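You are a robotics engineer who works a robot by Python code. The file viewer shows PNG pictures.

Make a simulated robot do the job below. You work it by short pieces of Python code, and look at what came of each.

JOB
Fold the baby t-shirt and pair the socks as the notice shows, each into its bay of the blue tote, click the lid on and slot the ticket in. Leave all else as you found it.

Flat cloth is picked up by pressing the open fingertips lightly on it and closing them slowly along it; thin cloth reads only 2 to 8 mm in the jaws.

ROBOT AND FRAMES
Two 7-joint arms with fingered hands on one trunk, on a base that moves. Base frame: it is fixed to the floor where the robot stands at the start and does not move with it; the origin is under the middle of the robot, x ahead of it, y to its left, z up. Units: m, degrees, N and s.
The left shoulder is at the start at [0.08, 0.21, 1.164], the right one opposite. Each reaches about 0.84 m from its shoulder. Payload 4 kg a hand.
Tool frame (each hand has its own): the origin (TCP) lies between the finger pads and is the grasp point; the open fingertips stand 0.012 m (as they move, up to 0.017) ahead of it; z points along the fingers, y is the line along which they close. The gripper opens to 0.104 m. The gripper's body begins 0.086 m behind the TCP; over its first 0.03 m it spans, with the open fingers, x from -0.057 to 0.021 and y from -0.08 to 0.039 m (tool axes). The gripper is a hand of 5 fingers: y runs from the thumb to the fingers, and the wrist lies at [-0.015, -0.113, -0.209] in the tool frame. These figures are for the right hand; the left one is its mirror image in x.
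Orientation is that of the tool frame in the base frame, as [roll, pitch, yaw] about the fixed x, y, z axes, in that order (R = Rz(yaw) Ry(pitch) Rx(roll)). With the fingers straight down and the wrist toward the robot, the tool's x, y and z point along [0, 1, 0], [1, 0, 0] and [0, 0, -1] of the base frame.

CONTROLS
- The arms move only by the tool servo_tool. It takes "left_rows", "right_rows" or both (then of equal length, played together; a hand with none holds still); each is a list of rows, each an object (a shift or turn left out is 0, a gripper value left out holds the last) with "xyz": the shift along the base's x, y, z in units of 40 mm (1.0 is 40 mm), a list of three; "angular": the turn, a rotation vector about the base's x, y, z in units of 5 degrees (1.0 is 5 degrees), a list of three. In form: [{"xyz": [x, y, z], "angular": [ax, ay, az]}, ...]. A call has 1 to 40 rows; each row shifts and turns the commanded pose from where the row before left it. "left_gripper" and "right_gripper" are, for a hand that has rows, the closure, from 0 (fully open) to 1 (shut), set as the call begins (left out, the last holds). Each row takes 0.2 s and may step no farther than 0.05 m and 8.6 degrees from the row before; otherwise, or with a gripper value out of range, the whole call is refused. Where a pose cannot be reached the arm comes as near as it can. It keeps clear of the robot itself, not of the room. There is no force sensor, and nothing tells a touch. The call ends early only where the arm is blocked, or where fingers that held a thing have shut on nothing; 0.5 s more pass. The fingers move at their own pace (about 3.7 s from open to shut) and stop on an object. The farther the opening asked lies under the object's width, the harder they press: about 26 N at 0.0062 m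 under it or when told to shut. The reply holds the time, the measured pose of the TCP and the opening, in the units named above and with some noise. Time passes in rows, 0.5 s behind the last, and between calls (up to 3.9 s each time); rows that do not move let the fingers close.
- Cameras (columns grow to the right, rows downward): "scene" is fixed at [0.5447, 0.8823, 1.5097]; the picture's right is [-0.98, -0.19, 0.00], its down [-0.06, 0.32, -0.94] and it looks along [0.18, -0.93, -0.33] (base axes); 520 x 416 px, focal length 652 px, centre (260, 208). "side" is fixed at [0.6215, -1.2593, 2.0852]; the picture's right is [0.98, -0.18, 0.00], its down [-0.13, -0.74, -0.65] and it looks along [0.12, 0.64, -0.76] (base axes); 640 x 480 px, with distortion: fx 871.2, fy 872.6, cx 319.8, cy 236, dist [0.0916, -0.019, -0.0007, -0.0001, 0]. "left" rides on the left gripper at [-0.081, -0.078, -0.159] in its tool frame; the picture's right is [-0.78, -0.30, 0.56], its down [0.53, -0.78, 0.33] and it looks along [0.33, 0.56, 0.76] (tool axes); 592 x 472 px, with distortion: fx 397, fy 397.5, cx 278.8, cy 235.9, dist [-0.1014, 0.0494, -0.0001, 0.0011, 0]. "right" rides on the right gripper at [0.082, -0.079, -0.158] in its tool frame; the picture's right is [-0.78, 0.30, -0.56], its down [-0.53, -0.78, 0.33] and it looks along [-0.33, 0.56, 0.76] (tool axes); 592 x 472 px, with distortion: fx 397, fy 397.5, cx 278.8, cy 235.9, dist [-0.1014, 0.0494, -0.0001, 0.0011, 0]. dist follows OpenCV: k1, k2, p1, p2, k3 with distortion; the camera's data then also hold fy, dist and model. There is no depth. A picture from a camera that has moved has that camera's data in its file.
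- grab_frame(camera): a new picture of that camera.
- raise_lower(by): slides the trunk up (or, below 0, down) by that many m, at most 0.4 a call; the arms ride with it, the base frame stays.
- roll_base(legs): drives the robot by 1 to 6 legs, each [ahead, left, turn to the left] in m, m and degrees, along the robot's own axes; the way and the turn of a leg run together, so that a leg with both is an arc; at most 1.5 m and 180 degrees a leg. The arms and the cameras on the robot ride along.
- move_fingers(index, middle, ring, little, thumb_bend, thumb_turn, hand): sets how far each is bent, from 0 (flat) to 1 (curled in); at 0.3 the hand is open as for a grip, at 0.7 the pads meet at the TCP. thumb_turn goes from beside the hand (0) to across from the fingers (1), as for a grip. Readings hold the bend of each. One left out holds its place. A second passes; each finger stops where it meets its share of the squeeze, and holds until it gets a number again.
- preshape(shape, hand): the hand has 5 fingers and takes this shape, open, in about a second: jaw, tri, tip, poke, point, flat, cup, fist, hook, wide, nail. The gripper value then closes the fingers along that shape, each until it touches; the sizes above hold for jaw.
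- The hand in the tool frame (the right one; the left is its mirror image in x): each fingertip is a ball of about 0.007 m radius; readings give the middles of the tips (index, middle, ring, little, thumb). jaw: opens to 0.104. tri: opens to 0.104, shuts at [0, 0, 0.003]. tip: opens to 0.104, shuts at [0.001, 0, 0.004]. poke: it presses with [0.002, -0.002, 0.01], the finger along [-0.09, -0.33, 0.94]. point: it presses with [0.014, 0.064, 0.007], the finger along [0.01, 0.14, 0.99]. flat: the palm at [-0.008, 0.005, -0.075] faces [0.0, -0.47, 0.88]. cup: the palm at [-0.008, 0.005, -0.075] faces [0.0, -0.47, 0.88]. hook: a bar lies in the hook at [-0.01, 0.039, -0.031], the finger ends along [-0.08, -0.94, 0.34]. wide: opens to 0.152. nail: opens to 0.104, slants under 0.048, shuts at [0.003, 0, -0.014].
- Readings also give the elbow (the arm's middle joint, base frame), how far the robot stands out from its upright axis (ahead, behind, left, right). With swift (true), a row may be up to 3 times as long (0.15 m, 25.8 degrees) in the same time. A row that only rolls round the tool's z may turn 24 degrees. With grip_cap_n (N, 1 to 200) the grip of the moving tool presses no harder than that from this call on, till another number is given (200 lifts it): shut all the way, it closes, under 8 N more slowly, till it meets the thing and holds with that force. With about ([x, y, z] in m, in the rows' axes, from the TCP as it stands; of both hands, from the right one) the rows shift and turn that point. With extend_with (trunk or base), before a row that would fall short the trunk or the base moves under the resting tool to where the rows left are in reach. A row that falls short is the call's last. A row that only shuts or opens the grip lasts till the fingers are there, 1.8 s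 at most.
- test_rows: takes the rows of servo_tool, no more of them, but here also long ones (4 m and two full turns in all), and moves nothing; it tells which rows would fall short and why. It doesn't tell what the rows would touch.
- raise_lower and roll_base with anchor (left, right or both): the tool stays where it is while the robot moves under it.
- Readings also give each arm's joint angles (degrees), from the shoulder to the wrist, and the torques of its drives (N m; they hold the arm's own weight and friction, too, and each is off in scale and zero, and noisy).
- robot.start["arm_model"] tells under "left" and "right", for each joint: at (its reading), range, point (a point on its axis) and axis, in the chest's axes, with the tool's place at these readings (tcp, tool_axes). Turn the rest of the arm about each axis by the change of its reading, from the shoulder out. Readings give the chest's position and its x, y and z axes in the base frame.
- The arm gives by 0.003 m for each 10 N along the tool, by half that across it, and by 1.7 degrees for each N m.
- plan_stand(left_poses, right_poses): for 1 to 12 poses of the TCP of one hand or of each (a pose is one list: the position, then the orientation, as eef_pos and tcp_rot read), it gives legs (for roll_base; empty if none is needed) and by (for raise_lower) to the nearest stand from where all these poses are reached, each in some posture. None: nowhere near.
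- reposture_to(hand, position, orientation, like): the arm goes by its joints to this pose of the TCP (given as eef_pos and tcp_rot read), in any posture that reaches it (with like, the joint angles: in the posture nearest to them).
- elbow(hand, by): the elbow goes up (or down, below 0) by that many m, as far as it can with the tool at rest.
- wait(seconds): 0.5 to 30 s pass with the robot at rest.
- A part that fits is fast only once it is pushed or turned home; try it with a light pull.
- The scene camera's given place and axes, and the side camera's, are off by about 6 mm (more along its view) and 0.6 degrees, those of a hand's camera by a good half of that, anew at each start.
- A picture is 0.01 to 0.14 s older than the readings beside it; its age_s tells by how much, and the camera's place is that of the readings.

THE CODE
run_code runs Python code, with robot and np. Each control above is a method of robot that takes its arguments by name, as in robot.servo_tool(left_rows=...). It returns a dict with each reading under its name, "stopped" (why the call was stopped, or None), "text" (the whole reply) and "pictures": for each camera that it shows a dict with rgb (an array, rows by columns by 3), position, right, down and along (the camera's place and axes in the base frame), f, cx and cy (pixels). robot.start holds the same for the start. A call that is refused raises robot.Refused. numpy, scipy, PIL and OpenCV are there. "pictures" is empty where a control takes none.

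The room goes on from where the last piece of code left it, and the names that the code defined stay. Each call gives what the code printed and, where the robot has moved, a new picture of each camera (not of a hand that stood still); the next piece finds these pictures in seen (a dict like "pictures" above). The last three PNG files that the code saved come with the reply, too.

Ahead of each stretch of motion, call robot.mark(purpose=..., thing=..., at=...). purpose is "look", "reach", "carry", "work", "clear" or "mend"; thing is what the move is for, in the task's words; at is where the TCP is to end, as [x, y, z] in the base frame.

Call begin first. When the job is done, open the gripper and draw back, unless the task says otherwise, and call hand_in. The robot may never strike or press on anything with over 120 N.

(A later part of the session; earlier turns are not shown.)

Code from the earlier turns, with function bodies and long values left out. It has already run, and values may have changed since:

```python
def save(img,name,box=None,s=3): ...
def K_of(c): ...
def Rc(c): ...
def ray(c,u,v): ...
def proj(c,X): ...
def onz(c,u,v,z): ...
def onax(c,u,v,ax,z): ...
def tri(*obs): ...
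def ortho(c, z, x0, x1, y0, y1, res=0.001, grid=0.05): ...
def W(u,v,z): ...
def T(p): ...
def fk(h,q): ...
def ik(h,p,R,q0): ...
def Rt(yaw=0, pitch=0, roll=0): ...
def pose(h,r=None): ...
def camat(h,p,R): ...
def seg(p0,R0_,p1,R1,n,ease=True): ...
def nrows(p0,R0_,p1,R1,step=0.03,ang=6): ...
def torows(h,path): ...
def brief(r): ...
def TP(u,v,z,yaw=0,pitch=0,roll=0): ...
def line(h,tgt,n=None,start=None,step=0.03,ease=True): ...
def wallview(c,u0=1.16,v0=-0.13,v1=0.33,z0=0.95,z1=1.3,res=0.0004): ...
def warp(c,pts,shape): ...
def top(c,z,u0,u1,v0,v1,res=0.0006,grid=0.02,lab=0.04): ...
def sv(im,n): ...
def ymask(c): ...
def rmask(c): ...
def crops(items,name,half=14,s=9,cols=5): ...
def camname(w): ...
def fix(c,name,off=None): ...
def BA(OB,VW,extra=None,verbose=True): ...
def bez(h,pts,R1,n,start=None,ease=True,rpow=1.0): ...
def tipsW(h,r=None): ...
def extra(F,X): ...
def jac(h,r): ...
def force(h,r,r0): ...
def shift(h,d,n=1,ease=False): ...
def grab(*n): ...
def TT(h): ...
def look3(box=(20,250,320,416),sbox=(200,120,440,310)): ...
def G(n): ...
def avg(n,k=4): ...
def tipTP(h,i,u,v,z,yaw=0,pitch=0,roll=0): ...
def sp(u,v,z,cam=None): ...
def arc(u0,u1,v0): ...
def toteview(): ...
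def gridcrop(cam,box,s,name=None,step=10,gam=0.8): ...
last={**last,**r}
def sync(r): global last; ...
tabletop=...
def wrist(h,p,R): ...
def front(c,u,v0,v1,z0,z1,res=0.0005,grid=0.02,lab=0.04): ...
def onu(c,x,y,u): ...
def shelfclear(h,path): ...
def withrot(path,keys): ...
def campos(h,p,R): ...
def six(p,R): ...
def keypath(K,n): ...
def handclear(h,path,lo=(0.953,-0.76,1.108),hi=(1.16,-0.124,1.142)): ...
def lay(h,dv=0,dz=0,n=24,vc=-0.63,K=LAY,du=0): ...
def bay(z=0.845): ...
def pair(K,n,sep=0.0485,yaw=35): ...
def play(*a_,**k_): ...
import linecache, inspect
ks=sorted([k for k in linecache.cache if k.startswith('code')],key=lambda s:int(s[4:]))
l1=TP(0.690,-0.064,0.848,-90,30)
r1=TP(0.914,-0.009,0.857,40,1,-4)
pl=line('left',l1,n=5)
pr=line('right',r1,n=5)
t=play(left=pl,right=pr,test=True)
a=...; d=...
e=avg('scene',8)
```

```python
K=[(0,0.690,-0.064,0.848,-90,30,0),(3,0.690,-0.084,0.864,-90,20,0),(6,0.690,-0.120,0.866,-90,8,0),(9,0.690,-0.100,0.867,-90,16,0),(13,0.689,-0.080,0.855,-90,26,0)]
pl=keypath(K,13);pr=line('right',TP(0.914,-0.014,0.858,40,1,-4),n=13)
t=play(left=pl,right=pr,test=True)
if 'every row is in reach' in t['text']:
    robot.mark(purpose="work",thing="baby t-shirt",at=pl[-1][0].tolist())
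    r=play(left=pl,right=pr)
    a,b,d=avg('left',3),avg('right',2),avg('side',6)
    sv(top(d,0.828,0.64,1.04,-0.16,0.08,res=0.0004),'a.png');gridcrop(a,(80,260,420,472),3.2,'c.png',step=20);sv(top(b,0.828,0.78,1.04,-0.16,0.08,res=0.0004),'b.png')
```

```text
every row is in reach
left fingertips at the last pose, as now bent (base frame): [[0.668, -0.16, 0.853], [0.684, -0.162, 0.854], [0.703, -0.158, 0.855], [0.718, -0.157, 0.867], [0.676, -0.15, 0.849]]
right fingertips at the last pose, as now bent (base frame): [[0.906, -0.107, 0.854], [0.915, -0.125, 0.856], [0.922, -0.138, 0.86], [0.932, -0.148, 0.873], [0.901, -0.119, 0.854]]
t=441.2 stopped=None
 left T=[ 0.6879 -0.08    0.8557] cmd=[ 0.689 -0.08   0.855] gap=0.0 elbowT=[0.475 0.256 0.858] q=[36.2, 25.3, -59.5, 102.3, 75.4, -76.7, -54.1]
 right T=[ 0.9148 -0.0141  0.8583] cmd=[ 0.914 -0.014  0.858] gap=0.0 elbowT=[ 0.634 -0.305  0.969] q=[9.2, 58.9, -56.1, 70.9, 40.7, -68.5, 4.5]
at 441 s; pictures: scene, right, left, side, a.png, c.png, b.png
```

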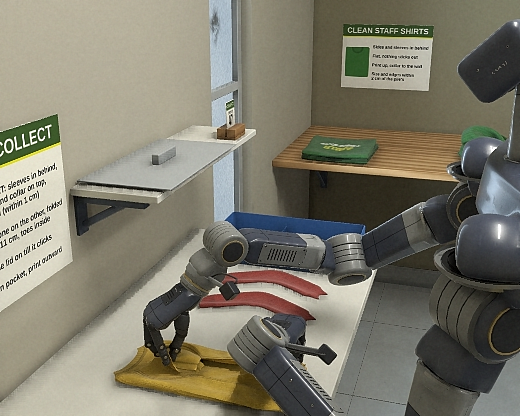

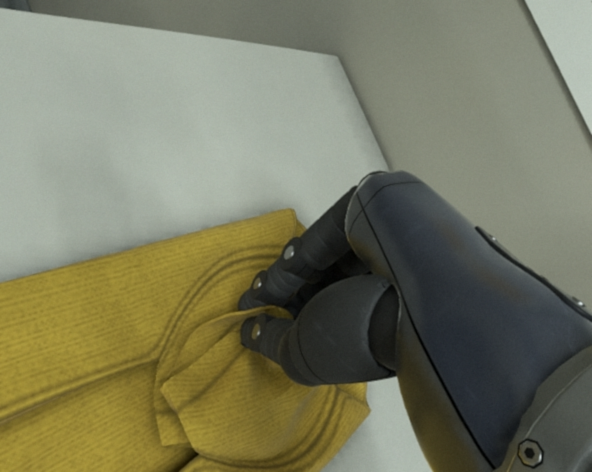

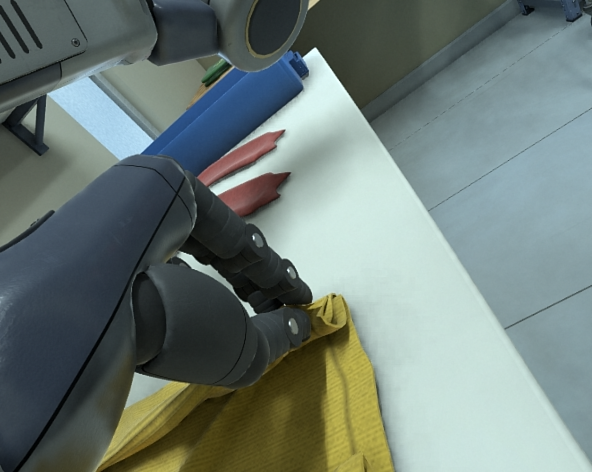

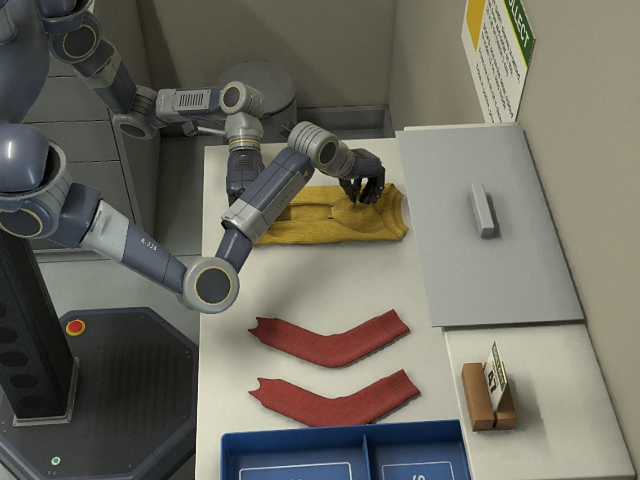

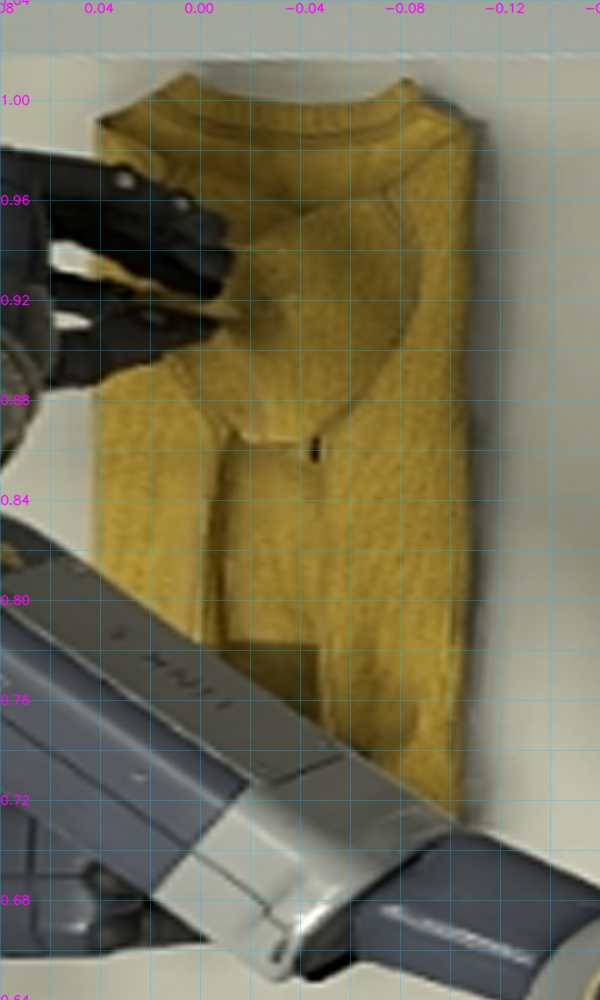

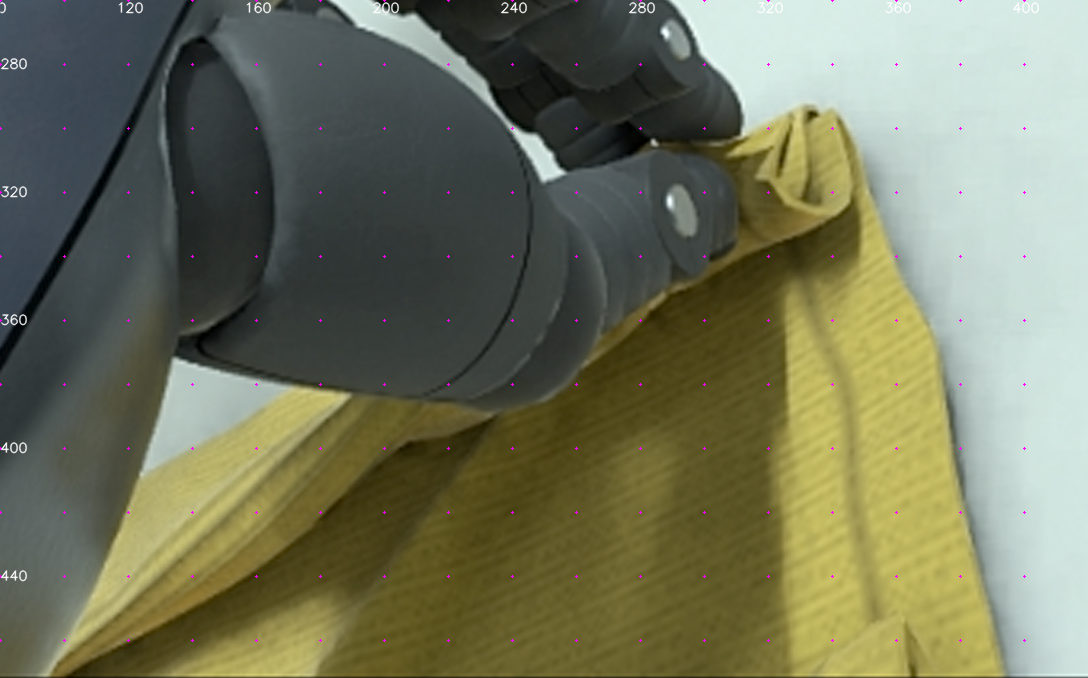

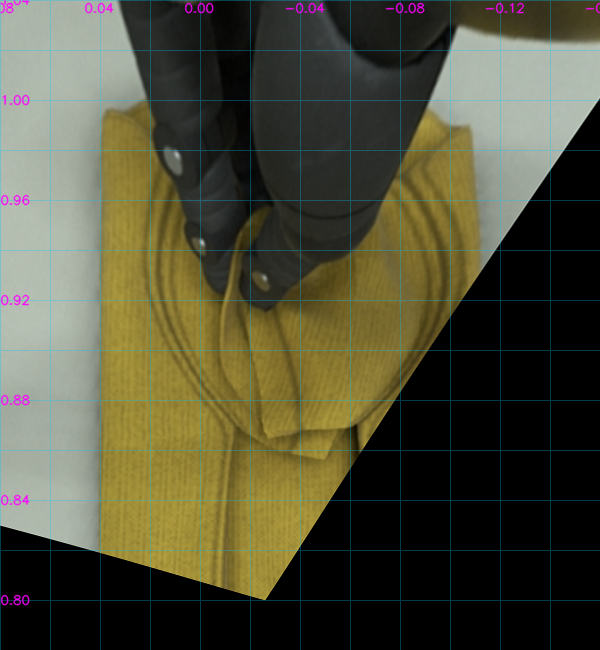

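```python
l1=TP(0.689,-0.077,0.850,-90,28);l2=TP(0.689,-0.074,0.853,-90,30);l3=TP(0.695,-0.030,0.882,-85,20)
r1=TP(0.914,-0.012,0.857,40,1,-4);r2=TP(0.914,-0.012,0.858,40,1,-4);r3=TP(0.944,0.018,0.861,40,1,-4)
pl=line('left',l1,n=2,ease=False);pr=line('right',r1,n=2,ease=False)
pl2=line('left',l2,n=4,start=l1,ease=False)+bez('left',[W(0.690,-0.056,0.862),l3[0]],l3[1],8,start=l2)
pr2=line('right',r2,n=4,start=r1,ease=False)+line('right',r3,n=8,start=r2)
print(handclear('right',pr+pr2))
t=play(left=pl+pl2,right=pr+pr2,test=True)
if 'every row is in reach' in t['text'] and handclear('right',pr+pr2)>0.01:
    robot.mark(purpose="work",thing="baby t-shirt",at=r3[0].tolist())
    r=play(left=pl,right=pr,quiet=True)
    r=play(left=pl2,right=pr2,lg=0.74,rg=0.76)
    a,b,d=tabletop(0.83)
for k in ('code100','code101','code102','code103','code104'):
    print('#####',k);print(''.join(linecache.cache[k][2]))
```

```text
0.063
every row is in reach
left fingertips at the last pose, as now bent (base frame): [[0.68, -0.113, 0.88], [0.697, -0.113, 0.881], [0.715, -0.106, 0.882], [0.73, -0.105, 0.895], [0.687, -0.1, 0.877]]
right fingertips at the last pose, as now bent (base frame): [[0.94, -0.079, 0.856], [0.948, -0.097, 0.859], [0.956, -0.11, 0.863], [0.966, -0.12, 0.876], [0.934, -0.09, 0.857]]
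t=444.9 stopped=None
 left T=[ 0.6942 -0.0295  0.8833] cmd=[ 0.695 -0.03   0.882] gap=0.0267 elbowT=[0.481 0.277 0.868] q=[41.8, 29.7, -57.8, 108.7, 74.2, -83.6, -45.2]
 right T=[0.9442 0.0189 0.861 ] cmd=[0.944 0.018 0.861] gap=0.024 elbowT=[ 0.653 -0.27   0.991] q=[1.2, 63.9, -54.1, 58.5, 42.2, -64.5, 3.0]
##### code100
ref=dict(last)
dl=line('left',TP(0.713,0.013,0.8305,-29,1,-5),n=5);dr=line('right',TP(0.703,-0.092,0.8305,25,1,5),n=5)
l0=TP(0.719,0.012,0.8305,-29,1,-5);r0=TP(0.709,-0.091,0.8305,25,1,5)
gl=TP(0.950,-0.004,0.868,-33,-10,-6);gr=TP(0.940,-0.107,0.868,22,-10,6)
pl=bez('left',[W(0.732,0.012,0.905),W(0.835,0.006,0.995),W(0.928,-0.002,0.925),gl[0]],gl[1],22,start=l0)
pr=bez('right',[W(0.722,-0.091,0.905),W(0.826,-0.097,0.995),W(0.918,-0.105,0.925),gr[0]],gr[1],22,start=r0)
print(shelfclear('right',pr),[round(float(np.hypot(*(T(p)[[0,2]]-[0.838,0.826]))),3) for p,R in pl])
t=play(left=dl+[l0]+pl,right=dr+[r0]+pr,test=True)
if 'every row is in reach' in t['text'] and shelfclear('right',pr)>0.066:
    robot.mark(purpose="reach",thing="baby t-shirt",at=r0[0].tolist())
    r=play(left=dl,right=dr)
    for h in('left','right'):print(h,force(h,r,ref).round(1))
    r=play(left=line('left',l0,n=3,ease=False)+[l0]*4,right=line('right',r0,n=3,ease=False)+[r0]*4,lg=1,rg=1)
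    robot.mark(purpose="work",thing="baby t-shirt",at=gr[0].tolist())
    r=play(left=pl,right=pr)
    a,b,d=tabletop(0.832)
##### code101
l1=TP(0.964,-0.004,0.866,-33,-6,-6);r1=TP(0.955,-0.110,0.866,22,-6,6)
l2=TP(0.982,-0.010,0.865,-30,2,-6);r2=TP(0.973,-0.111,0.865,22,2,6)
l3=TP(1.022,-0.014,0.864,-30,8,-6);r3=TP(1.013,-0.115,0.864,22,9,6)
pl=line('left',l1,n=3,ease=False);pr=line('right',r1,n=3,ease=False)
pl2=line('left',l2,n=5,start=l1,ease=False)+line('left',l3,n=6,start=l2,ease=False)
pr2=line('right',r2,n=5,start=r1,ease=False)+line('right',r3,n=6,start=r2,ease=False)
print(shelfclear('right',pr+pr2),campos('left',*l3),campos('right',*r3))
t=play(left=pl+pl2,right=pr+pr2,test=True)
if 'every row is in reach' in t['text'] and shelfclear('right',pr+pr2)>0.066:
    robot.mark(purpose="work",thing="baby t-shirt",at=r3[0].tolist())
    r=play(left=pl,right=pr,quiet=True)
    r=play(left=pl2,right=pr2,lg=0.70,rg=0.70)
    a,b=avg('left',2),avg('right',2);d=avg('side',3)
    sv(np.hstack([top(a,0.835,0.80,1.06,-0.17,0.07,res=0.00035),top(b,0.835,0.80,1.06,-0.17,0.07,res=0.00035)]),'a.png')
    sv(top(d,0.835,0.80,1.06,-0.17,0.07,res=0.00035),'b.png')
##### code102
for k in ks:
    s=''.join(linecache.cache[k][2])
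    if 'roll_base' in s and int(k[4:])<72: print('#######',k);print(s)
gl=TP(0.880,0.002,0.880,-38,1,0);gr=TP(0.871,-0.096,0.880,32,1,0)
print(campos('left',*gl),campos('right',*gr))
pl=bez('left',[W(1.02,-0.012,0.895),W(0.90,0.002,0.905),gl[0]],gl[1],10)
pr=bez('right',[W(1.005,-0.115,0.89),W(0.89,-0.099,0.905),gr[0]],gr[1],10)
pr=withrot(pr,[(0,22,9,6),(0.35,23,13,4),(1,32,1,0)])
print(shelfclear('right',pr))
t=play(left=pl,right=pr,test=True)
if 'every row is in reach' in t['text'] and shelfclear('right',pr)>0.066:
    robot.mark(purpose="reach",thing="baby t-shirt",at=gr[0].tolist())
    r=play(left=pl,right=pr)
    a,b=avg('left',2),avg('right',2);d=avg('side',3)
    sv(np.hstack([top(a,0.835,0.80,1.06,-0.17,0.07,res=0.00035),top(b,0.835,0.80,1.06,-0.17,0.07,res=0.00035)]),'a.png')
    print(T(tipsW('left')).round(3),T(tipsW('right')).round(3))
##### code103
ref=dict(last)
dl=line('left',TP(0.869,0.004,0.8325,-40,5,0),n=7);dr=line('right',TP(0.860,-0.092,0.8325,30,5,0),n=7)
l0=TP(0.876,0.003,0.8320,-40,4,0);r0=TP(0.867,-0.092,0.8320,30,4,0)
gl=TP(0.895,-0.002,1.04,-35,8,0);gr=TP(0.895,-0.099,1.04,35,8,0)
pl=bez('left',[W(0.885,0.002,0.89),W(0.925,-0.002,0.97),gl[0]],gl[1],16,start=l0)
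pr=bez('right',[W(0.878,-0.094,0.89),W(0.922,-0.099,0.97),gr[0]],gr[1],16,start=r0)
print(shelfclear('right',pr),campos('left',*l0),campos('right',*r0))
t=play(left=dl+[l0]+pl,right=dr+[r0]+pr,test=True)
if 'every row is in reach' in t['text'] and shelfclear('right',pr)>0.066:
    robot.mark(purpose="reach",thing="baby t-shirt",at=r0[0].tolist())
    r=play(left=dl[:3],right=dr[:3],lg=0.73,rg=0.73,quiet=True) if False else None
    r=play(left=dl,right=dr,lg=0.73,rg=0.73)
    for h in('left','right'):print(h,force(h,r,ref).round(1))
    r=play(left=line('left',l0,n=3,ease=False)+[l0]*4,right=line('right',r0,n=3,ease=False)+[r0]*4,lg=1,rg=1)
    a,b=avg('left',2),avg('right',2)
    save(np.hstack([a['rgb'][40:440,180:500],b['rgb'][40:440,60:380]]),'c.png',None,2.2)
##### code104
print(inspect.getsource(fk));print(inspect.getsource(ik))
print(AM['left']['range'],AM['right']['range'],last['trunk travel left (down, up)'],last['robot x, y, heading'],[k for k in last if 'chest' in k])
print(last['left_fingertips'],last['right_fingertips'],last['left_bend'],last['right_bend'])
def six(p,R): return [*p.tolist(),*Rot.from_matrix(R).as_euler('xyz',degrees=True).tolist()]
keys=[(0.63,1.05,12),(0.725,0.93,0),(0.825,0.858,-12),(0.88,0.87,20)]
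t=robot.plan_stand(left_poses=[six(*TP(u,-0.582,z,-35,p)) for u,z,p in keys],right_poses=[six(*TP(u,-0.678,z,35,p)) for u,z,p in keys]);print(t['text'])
at 445 s; pictures: scene, right, left, side, c.png, a.png, b.png
```

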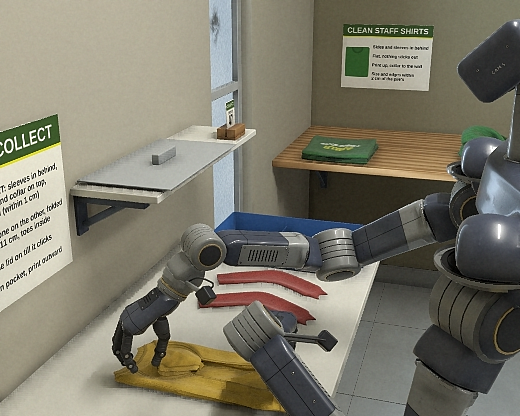

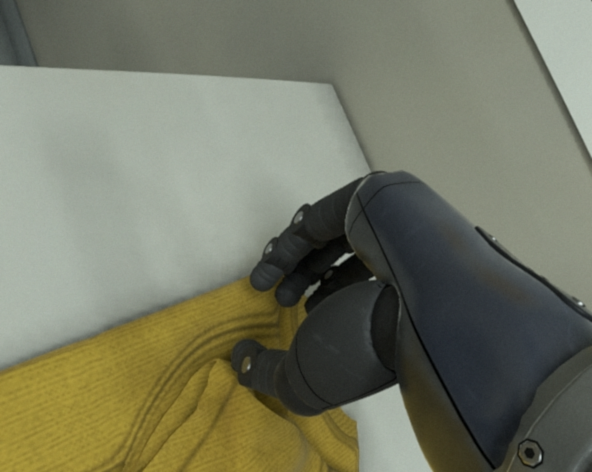

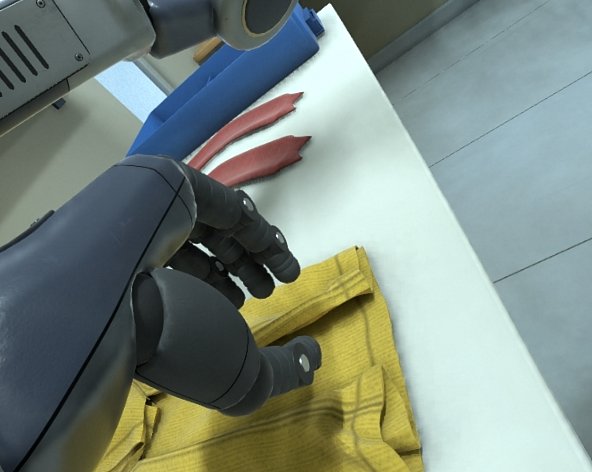

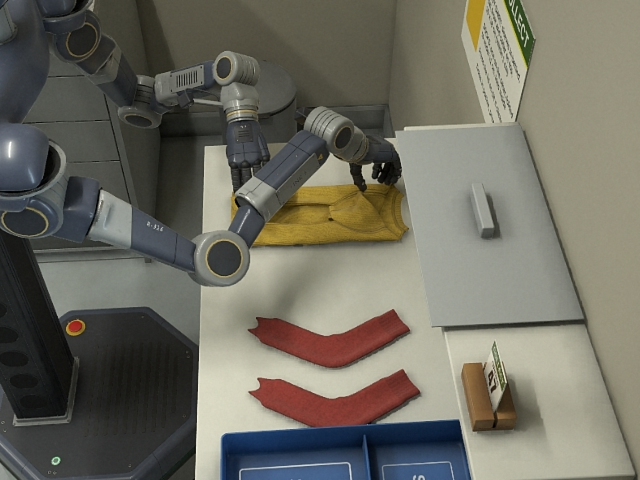

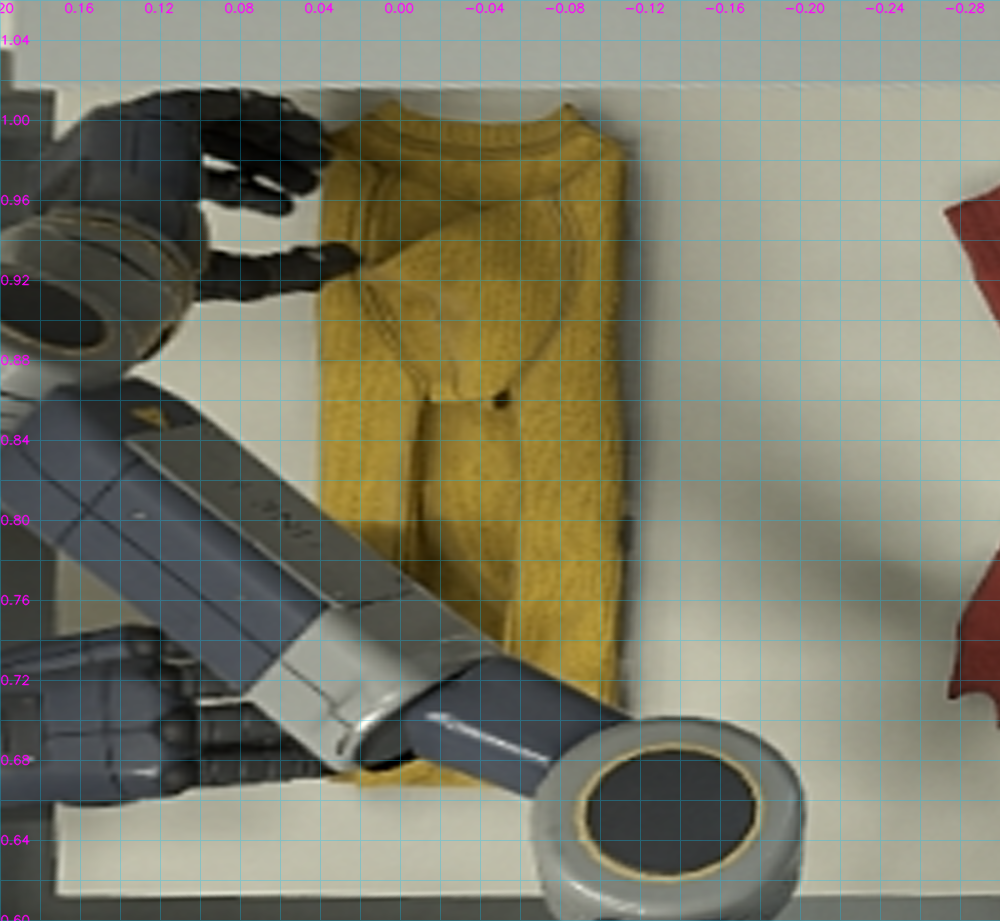

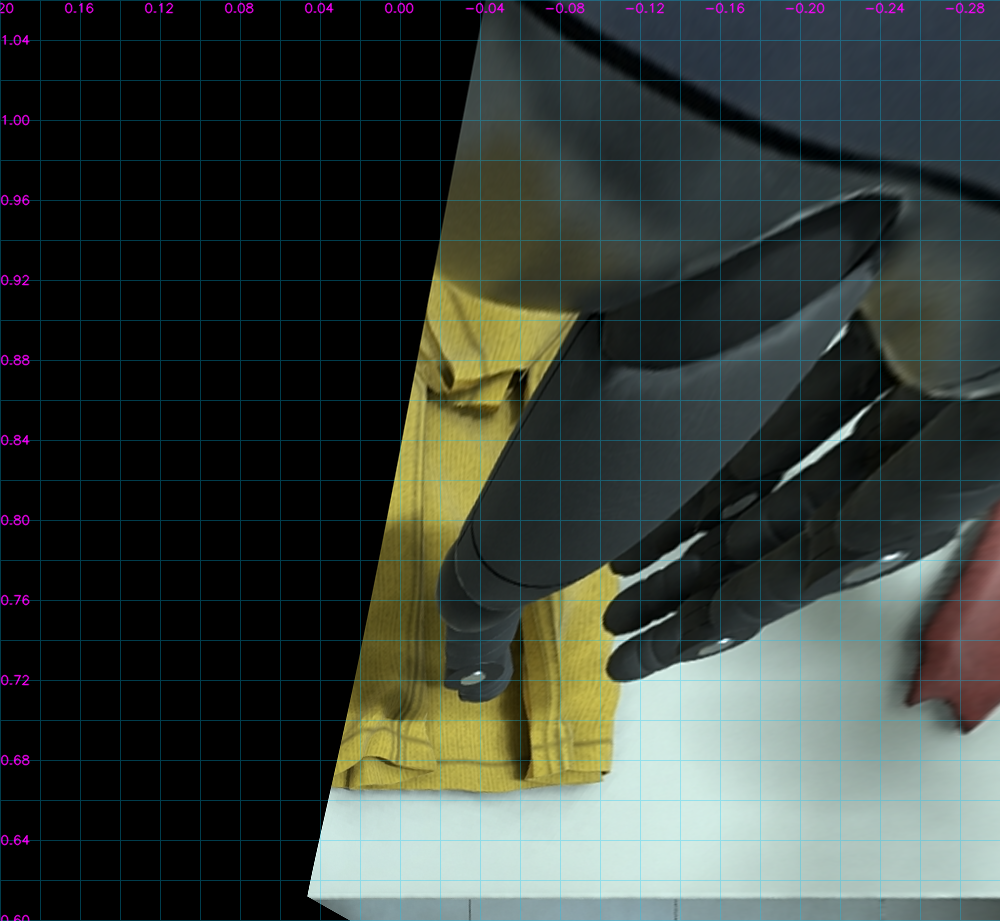

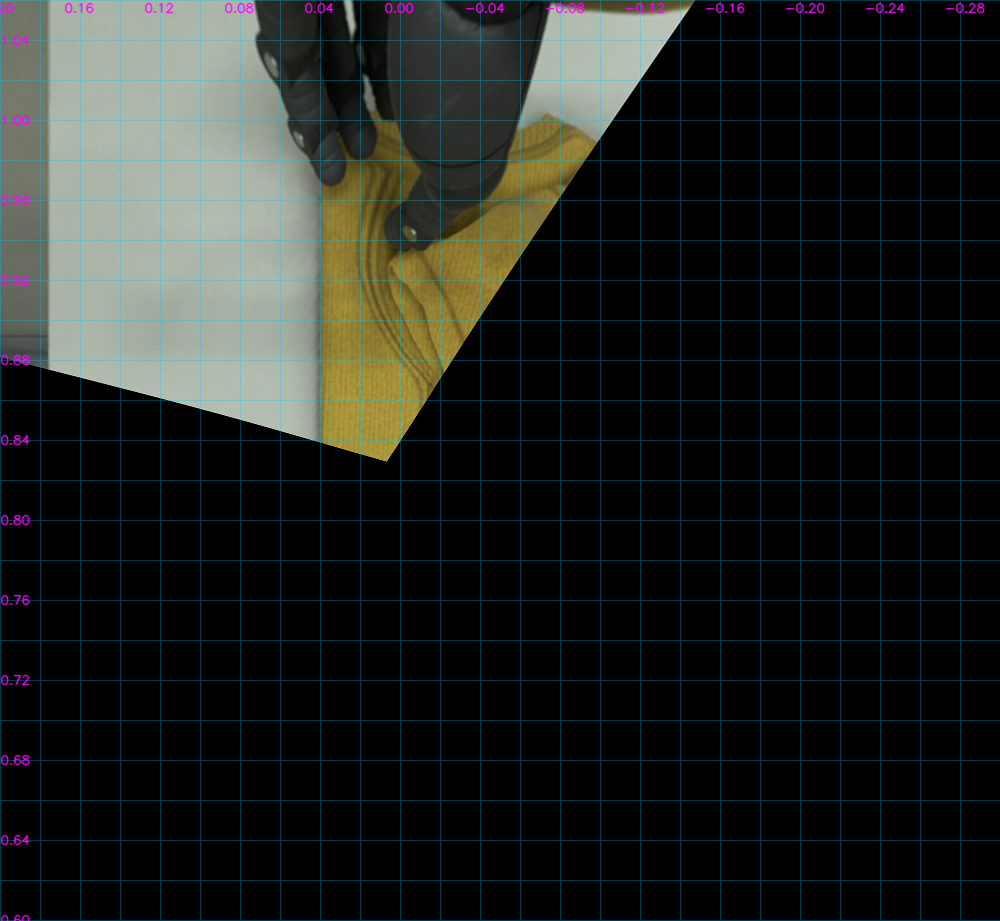

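```python
gl=TP(0.684,0.017,0.864,-27,1,-6);gr=TP(0.684,-0.087,0.864,27,1,6)
pr=shift('right',(0,0,0.02),2)
pr+=bez('right',[W(0.93,-0.01,0.90),W(0.76,-0.16,0.91),W(0.684,-0.10,0.89),gr[0]],gr[1],16,start=pr[-1])
pl=bez('left',[W(0.69,0.02,0.90),W(0.684,0.035,0.895),gl[0]],gl[1],18)
print(handclear('right',pr))
t=play(left=pl,right=pr,test=True)
if 'every row is in reach' in t['text'] and handclear('right',pr)>0.01:
    robot.mark(purpose="reach",thing="baby t-shirt",at=gr[0].tolist())
    r=play(left=pl,right=pr,lg=0.70,rg=0.70)
    a,b,d=tabletop(0.828)
    print(T(tipsW('left')).round(3),T(tipsW('right')).round(3))
```

```text
0.057
every row is in reach
left fingertips at the last pose, as now bent (base frame): [[0.694, -0.075, 0.862], [0.704, -0.061, 0.86], [0.714, -0.047, 0.862], [0.723, -0.035, 0.873], [0.662, -0.047, 0.861]]
right fingertips at the last pose, as now bent (base frame): [[0.687, -0.148, 0.861], [0.693, -0.164, 0.859], [0.699, -0.181, 0.861], [0.707, -0.195, 0.872], [0.652, -0.168, 0.86]]
t=448.9 stopped=None
 left T=[0.6827 0.0165 0.8648] cmd=[0.684 0.017 0.864] gap=0.03 elbowT=[0.449 0.246 0.849] q=[40.3, 19.7, -65.7, 128.4, 20.6, -95.6, 15.2]
 right T=[ 0.6842 -0.0867  0.8642] cmd=[ 0.684 -0.087  0.864] gap=0.0292 elbowT=[ 0.466 -0.347  0.861] q=[43.1, 25.5, -72.6, 127.6, 23.1, -93.4, 21.7]
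[[0.699 0.001 0.862]
 [0.708 0.015 0.859]
 [0.716 0.031 0.863]
 [0.724 0.044 0.872]
 [0.662 0.027 0.862]] [[ 0.702 -0.07   0.862]
 [ 0.71  -0.086  0.859]
 [ 0.718 -0.101  0.862]
 [ 0.727 -0.115  0.872]
 [ 0.664 -0.097  0.86 ]]
at 449 s; pictures: scene, right, left, side, c.png, a.png, b.png
```

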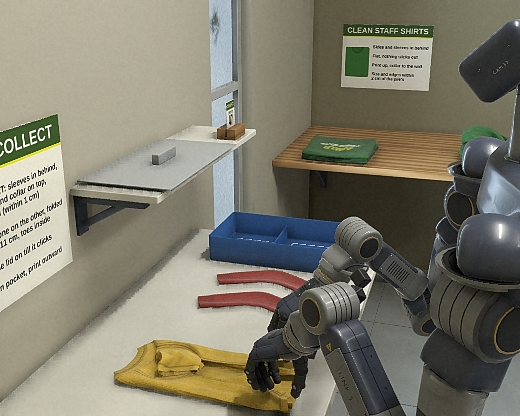

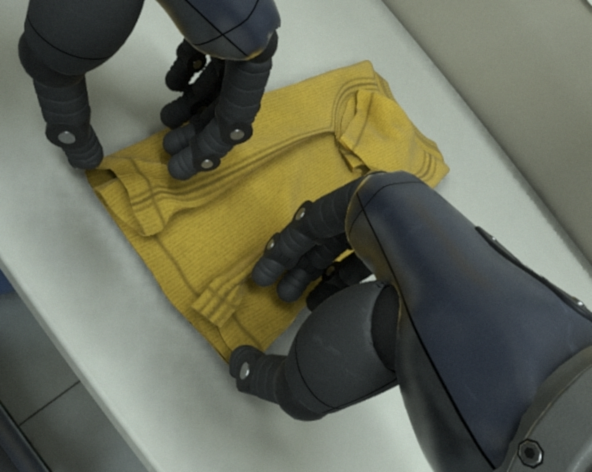

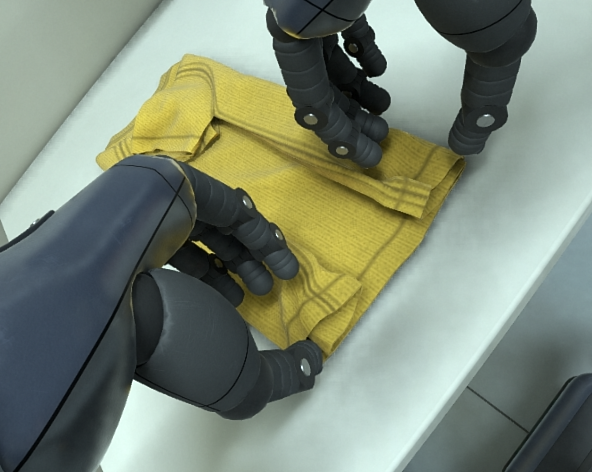

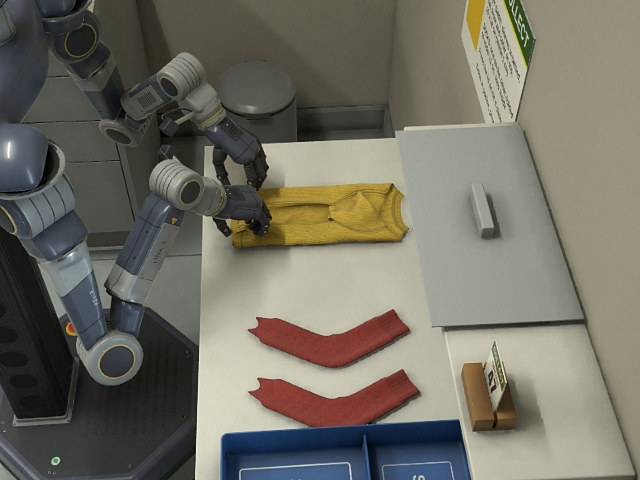

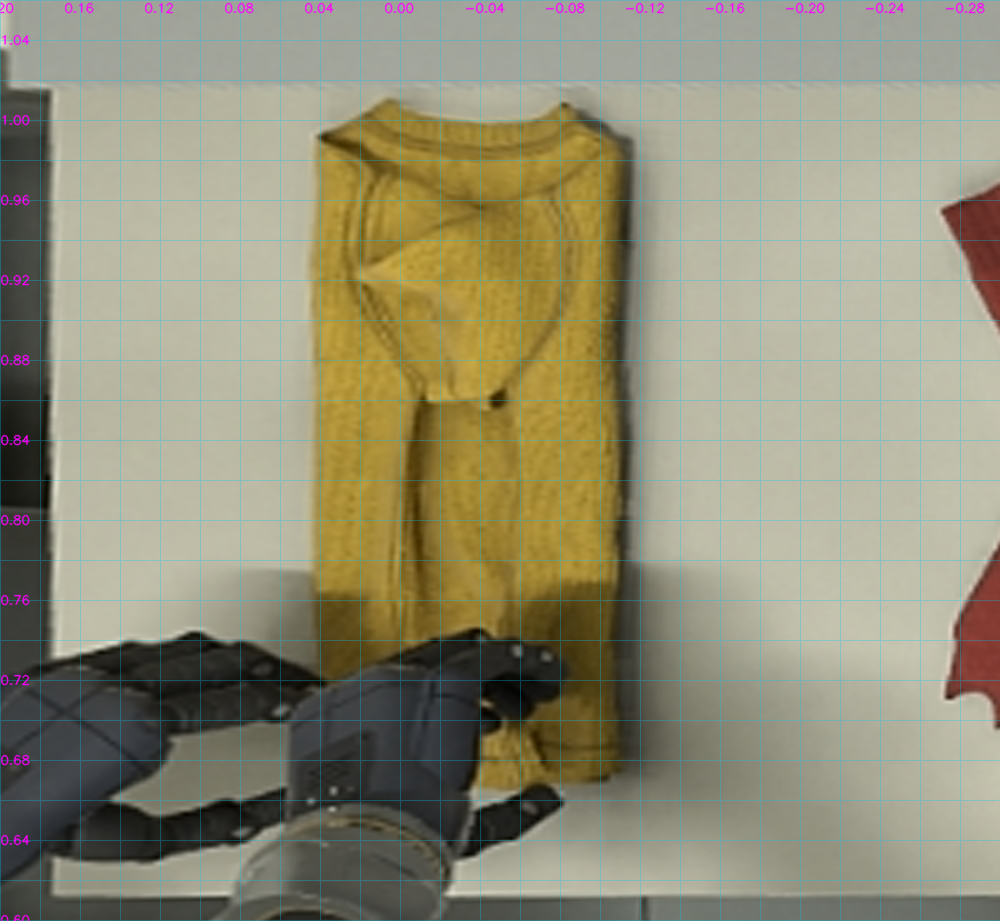

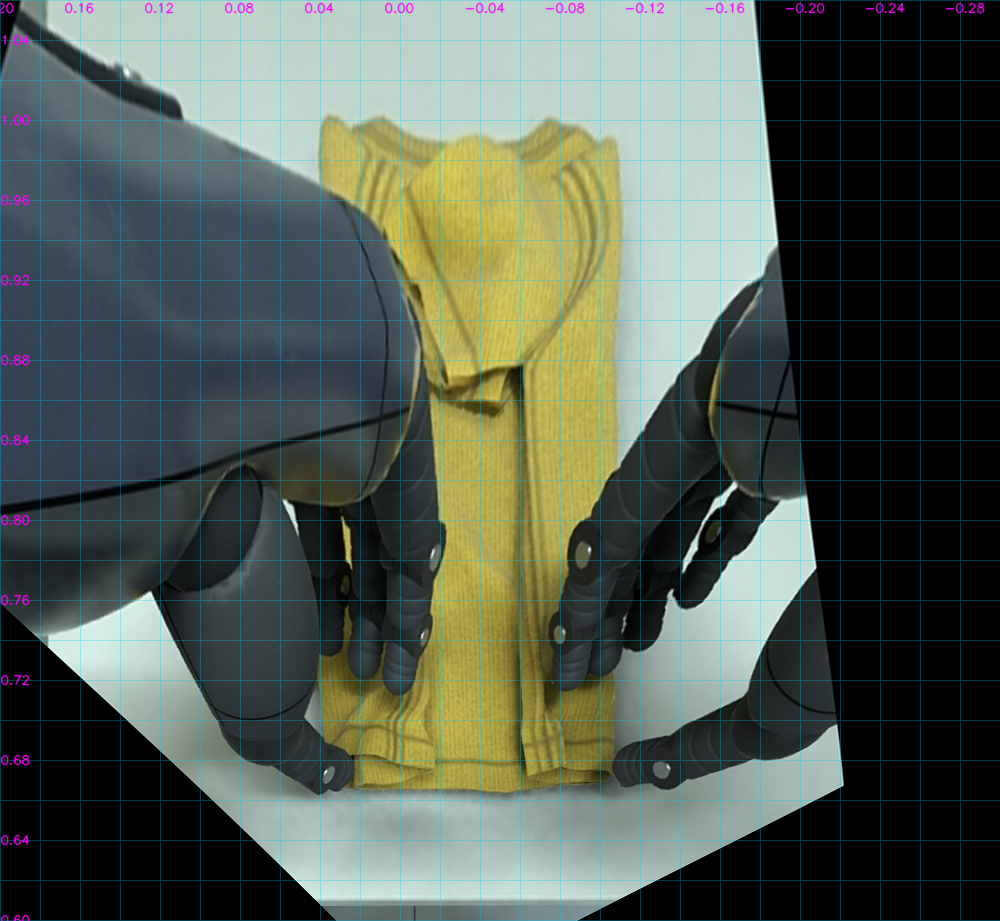

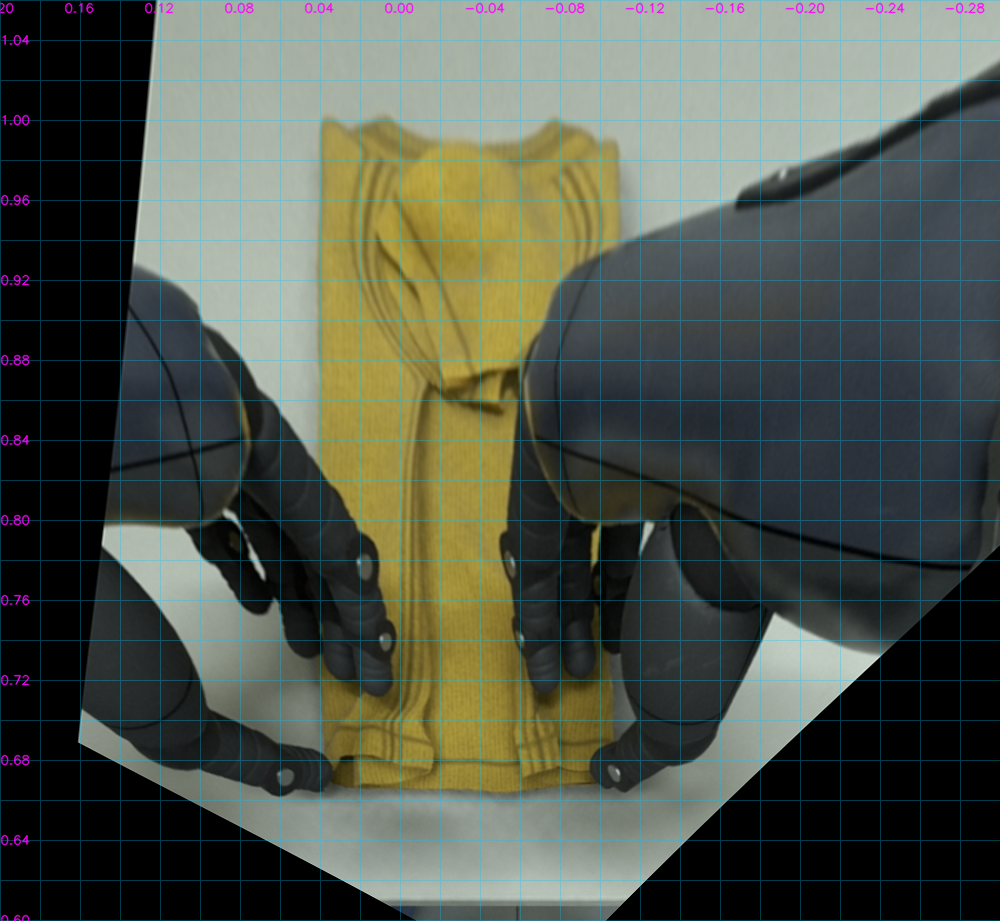

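```python
e=avg('scene',8);a,b=avg('left',4),avg('right',4)
gridcrop(e,(105,325,265,410),7,'a.png');gridcrop(a,(90,40,290,200),5,'b.png');gridcrop(b,(300,50,470,190),6,'c.png')
```

```text
at 449 s; pictures: a.png, b.png, c.png
```

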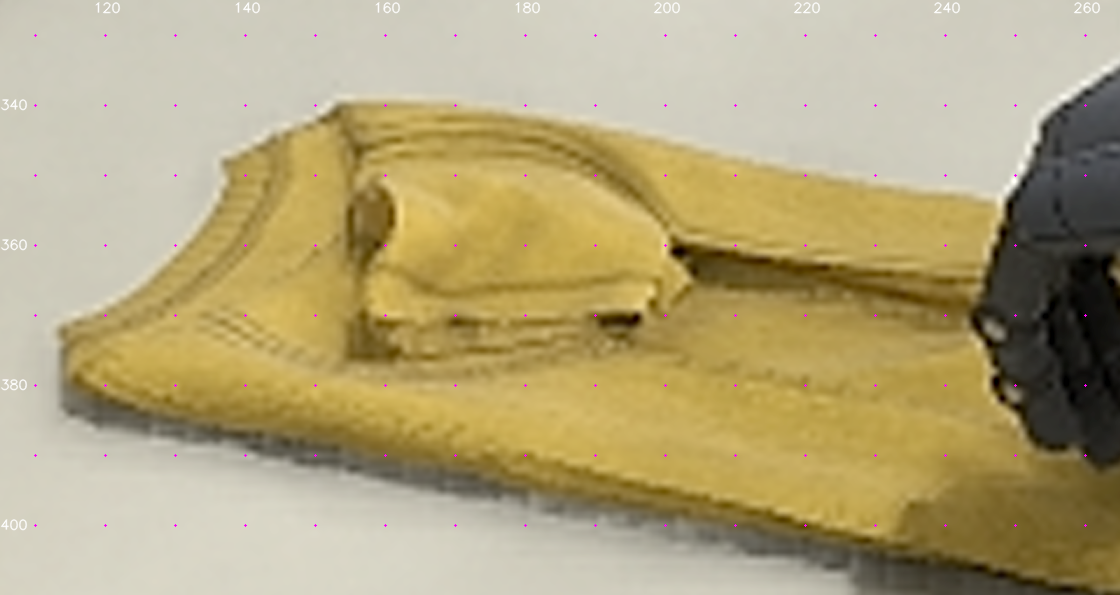

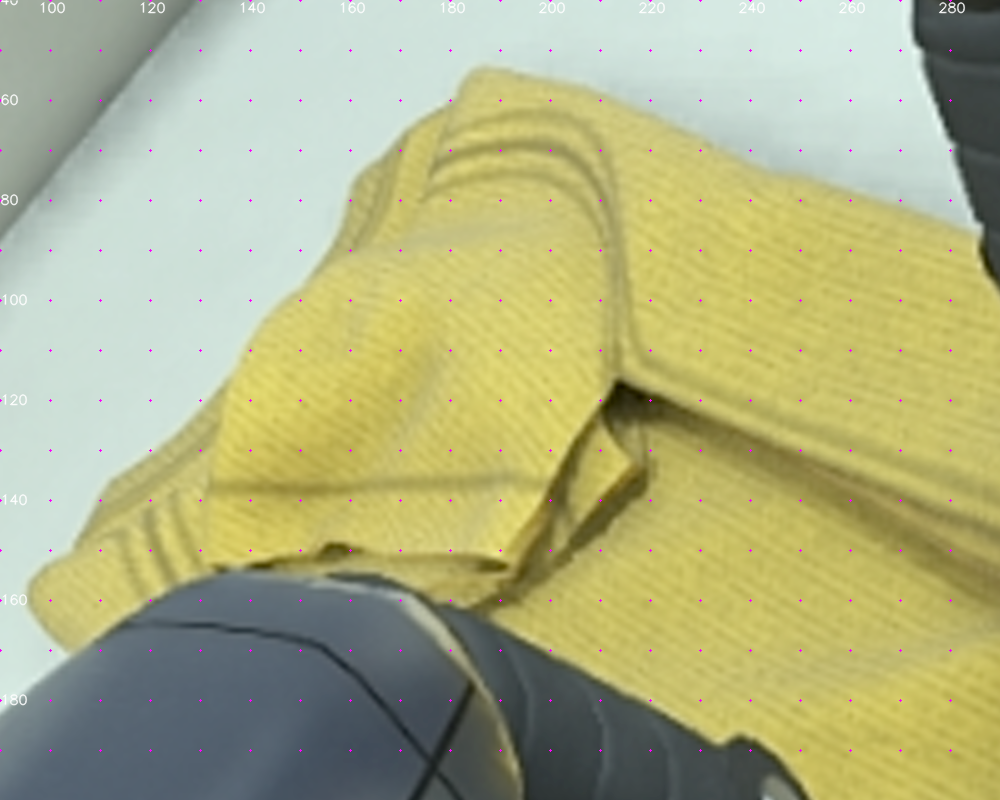

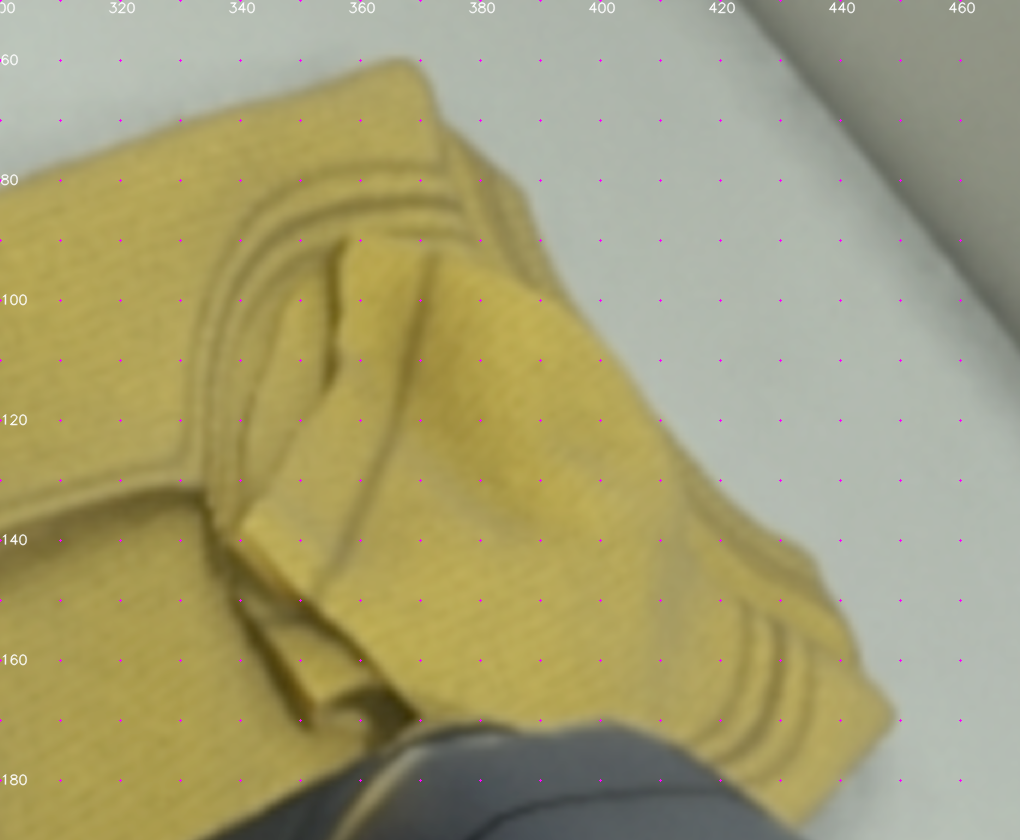

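```python
ref=dict(last)
dl=line('left',TP(0.686,0.018,0.8305,-27,1,-5),n=5);dr=line('right',TP(0.686,-0.086,0.8305,27,1,5),n=5)
l0=TP(0.692,0.017,0.8305,-27,1,-5);r0=TP(0.692,-0.085,0.8305,27,1,5)
gl=TP(0.938,0.018,0.874,-27,-10,-6);gr=TP(0.938,-0.086,0.874,27,-10,6)
pl=bez('left',[W(0.706,0.018,0.915),W(0.818,0.018,1.015),W(0.915,0.018,0.935),gl[0]],gl[1],24,start=l0)
pr=bez('right',[W(0.706,-0.086,0.915),W(0.818,-0.086,1.015),W(0.915,-0.086,0.935),gr[0]],gr[1],24,start=r0)
print(handclear('right',pr),[round(float(np.hypot(*(T(p)[[0,2]]-[0.834,0.826]))),3) for p,R in pl])
t=play(left=dl+[l0]+pl,right=dr+[r0]+pr,test=True)
if 'every row is in reach' in t['text'] and handclear('right',pr)>0.01:
    robot.mark(purpose="reach",thing="baby t-shirt",at=r0[0].tolist())
    r=play(left=dl,right=dr)
    for h in('left','right'):print(h,force(h,r,ref).round(1))
    r=play(left=line('left',l0,n=3,ease=False)+[l0]*4,right=line('right',r0,n=3,ease=False)+[r0]*4,lg=1,rg=1)
    a,b=avg('left',2),avg('right',2)
    save(np.hstack([a['rgb'][60:420,200:520],b['rgb'][60:420,40:360]]),'c.png',None,2.2)
```

```text
0.003 [0.141, 0.139, 0.138, 0.136, 0.133, 0.131, 0.129, 0.128, 0.127, 0.126, 0.126, 0.125, 0.125, 0.124, 0.122, 0.121, 0.12, 0.118, 0.117, 0.117, 0.116, 0.115, 0.115, 0.115]
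every row is in reach
left fingertips at the last pose, as now bent (base frame): [[0.947, -0.103, 0.868], [0.957, -0.089, 0.866], [0.967, -0.075, 0.868], [0.98, -0.064, 0.878], [0.913, -0.072, 0.876]]
right fingertips at the last pose, as now bent (base frame): [[0.942, -0.174, 0.867], [0.948, -0.19, 0.865], [0.954, -0.206, 0.867], [0.964, -0.22, 0.877], [0.902, -0.197, 0.875]]
at 449 s; pictures: scene, side
```

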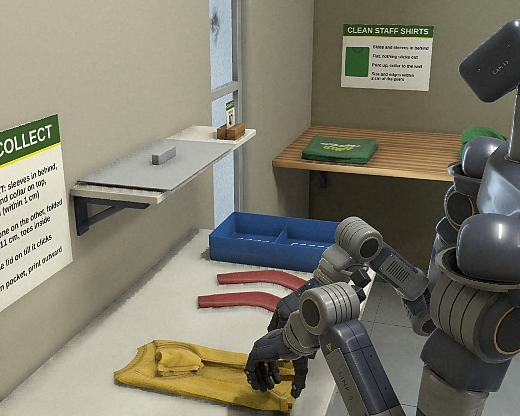

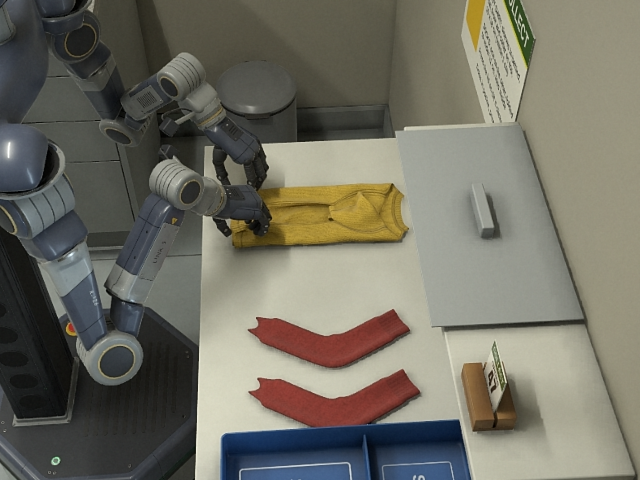

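```python
gl=TP(0.938,0.018,0.874,-26,-5,-6);gr=TP(0.938,-0.086,0.874,24,-5,6)
pl=bez('left',[W(0.706,0.018,0.915),W(0.818,0.018,1.015),W(0.915,0.018,0.935),gl[0]],gl[1],24,start=l0)
pr=bez('right',[W(0.706,-0.086,0.915),W(0.818,-0.086,1.015),W(0.915,-0.086,0.935),gr[0]],gr[1],24,start=r0)
print(handclear('right',pr))
t=play(left=dl+[l0]+pl,right=dr+[r0]+pr,test=True)
if 'every row is in reach' in t['text'] and handclear('right',pr)>0.01:
    robot.mark(purpose="reach",thing="baby t-shirt",at=r0[0].tolist())
    r=play(left=dl,right=dr)
    for h in('left','right'):print(h,force(h,r,ref).round(1))
    r=play(left=line('left',l0,n=3,ease=False)+[l0]*4,right=line('right',r0,n=3,ease=False)+[r0]*4,lg=1,rg=1)
    a,b=avg('left',2),avg('right',2)
    save(np.hstack([a['rgb'][60:420,200:520],b['rgb'][60:420,40:360]]),'c.png',None,2.2)
```

```text
0.024
every row is in reach
left fingertips at the last pose, as now bent (base frame): [[0.948, -0.103, 0.87], [0.958, -0.089, 0.868], [0.967, -0.075, 0.87], [0.979, -0.063, 0.88], [0.913, -0.073, 0.874]]
right fingertips at the last pose, as now bent (base frame): [[0.943, -0.175, 0.868], [0.948, -0.192, 0.867], [0.954, -0.208, 0.869], [0.962, -0.222, 0.879], [0.901, -0.196, 0.873]]
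t=450.4 stopped=None
 left T=[0.6851 0.0172 0.8344] cmd=[0.686  0.018  0.8305] gap=0.0305 elbowT=[0.403 0.217 0.838] q=[49.2, 9.5, -72.7, 126.0, 13.3, -89.5, 5.5]
 right T=[ 0.6868 -0.0855  0.8339] cmd=[ 0.686  -0.086   0.8305] gap=0.0297 elbowT=[ 0.428 -0.333  0.849] q=[52.9, 18.2, -82.4, 125.1, 16.7, -86.9, 15.2]
left [ 5.7 -1.8  6.3]
right [ 1.6 -1.1  8.5]
t=452.3 stopped=None
 left T=[0.6907 0.0168 0.8347] cmd=[0.692  0.017  0.8305] gap=0.0 elbowT=[0.414 0.227 0.84 ] q=[47.2, 12.3, -71.5, 124.8, 15.0, -89.2, 7.6]
 right T=[ 0.6923 -0.0844  0.8346] cmd=[ 0.692  -0.085   0.8305] gap=0.0 elbowT=[ 0.437 -0.337  0.851] q=[50.3, 19.9, -80.1, 124.1, 17.9, -86.7, 16.3]
at 452 s; pictures: scene, right, left, side, c.png
```

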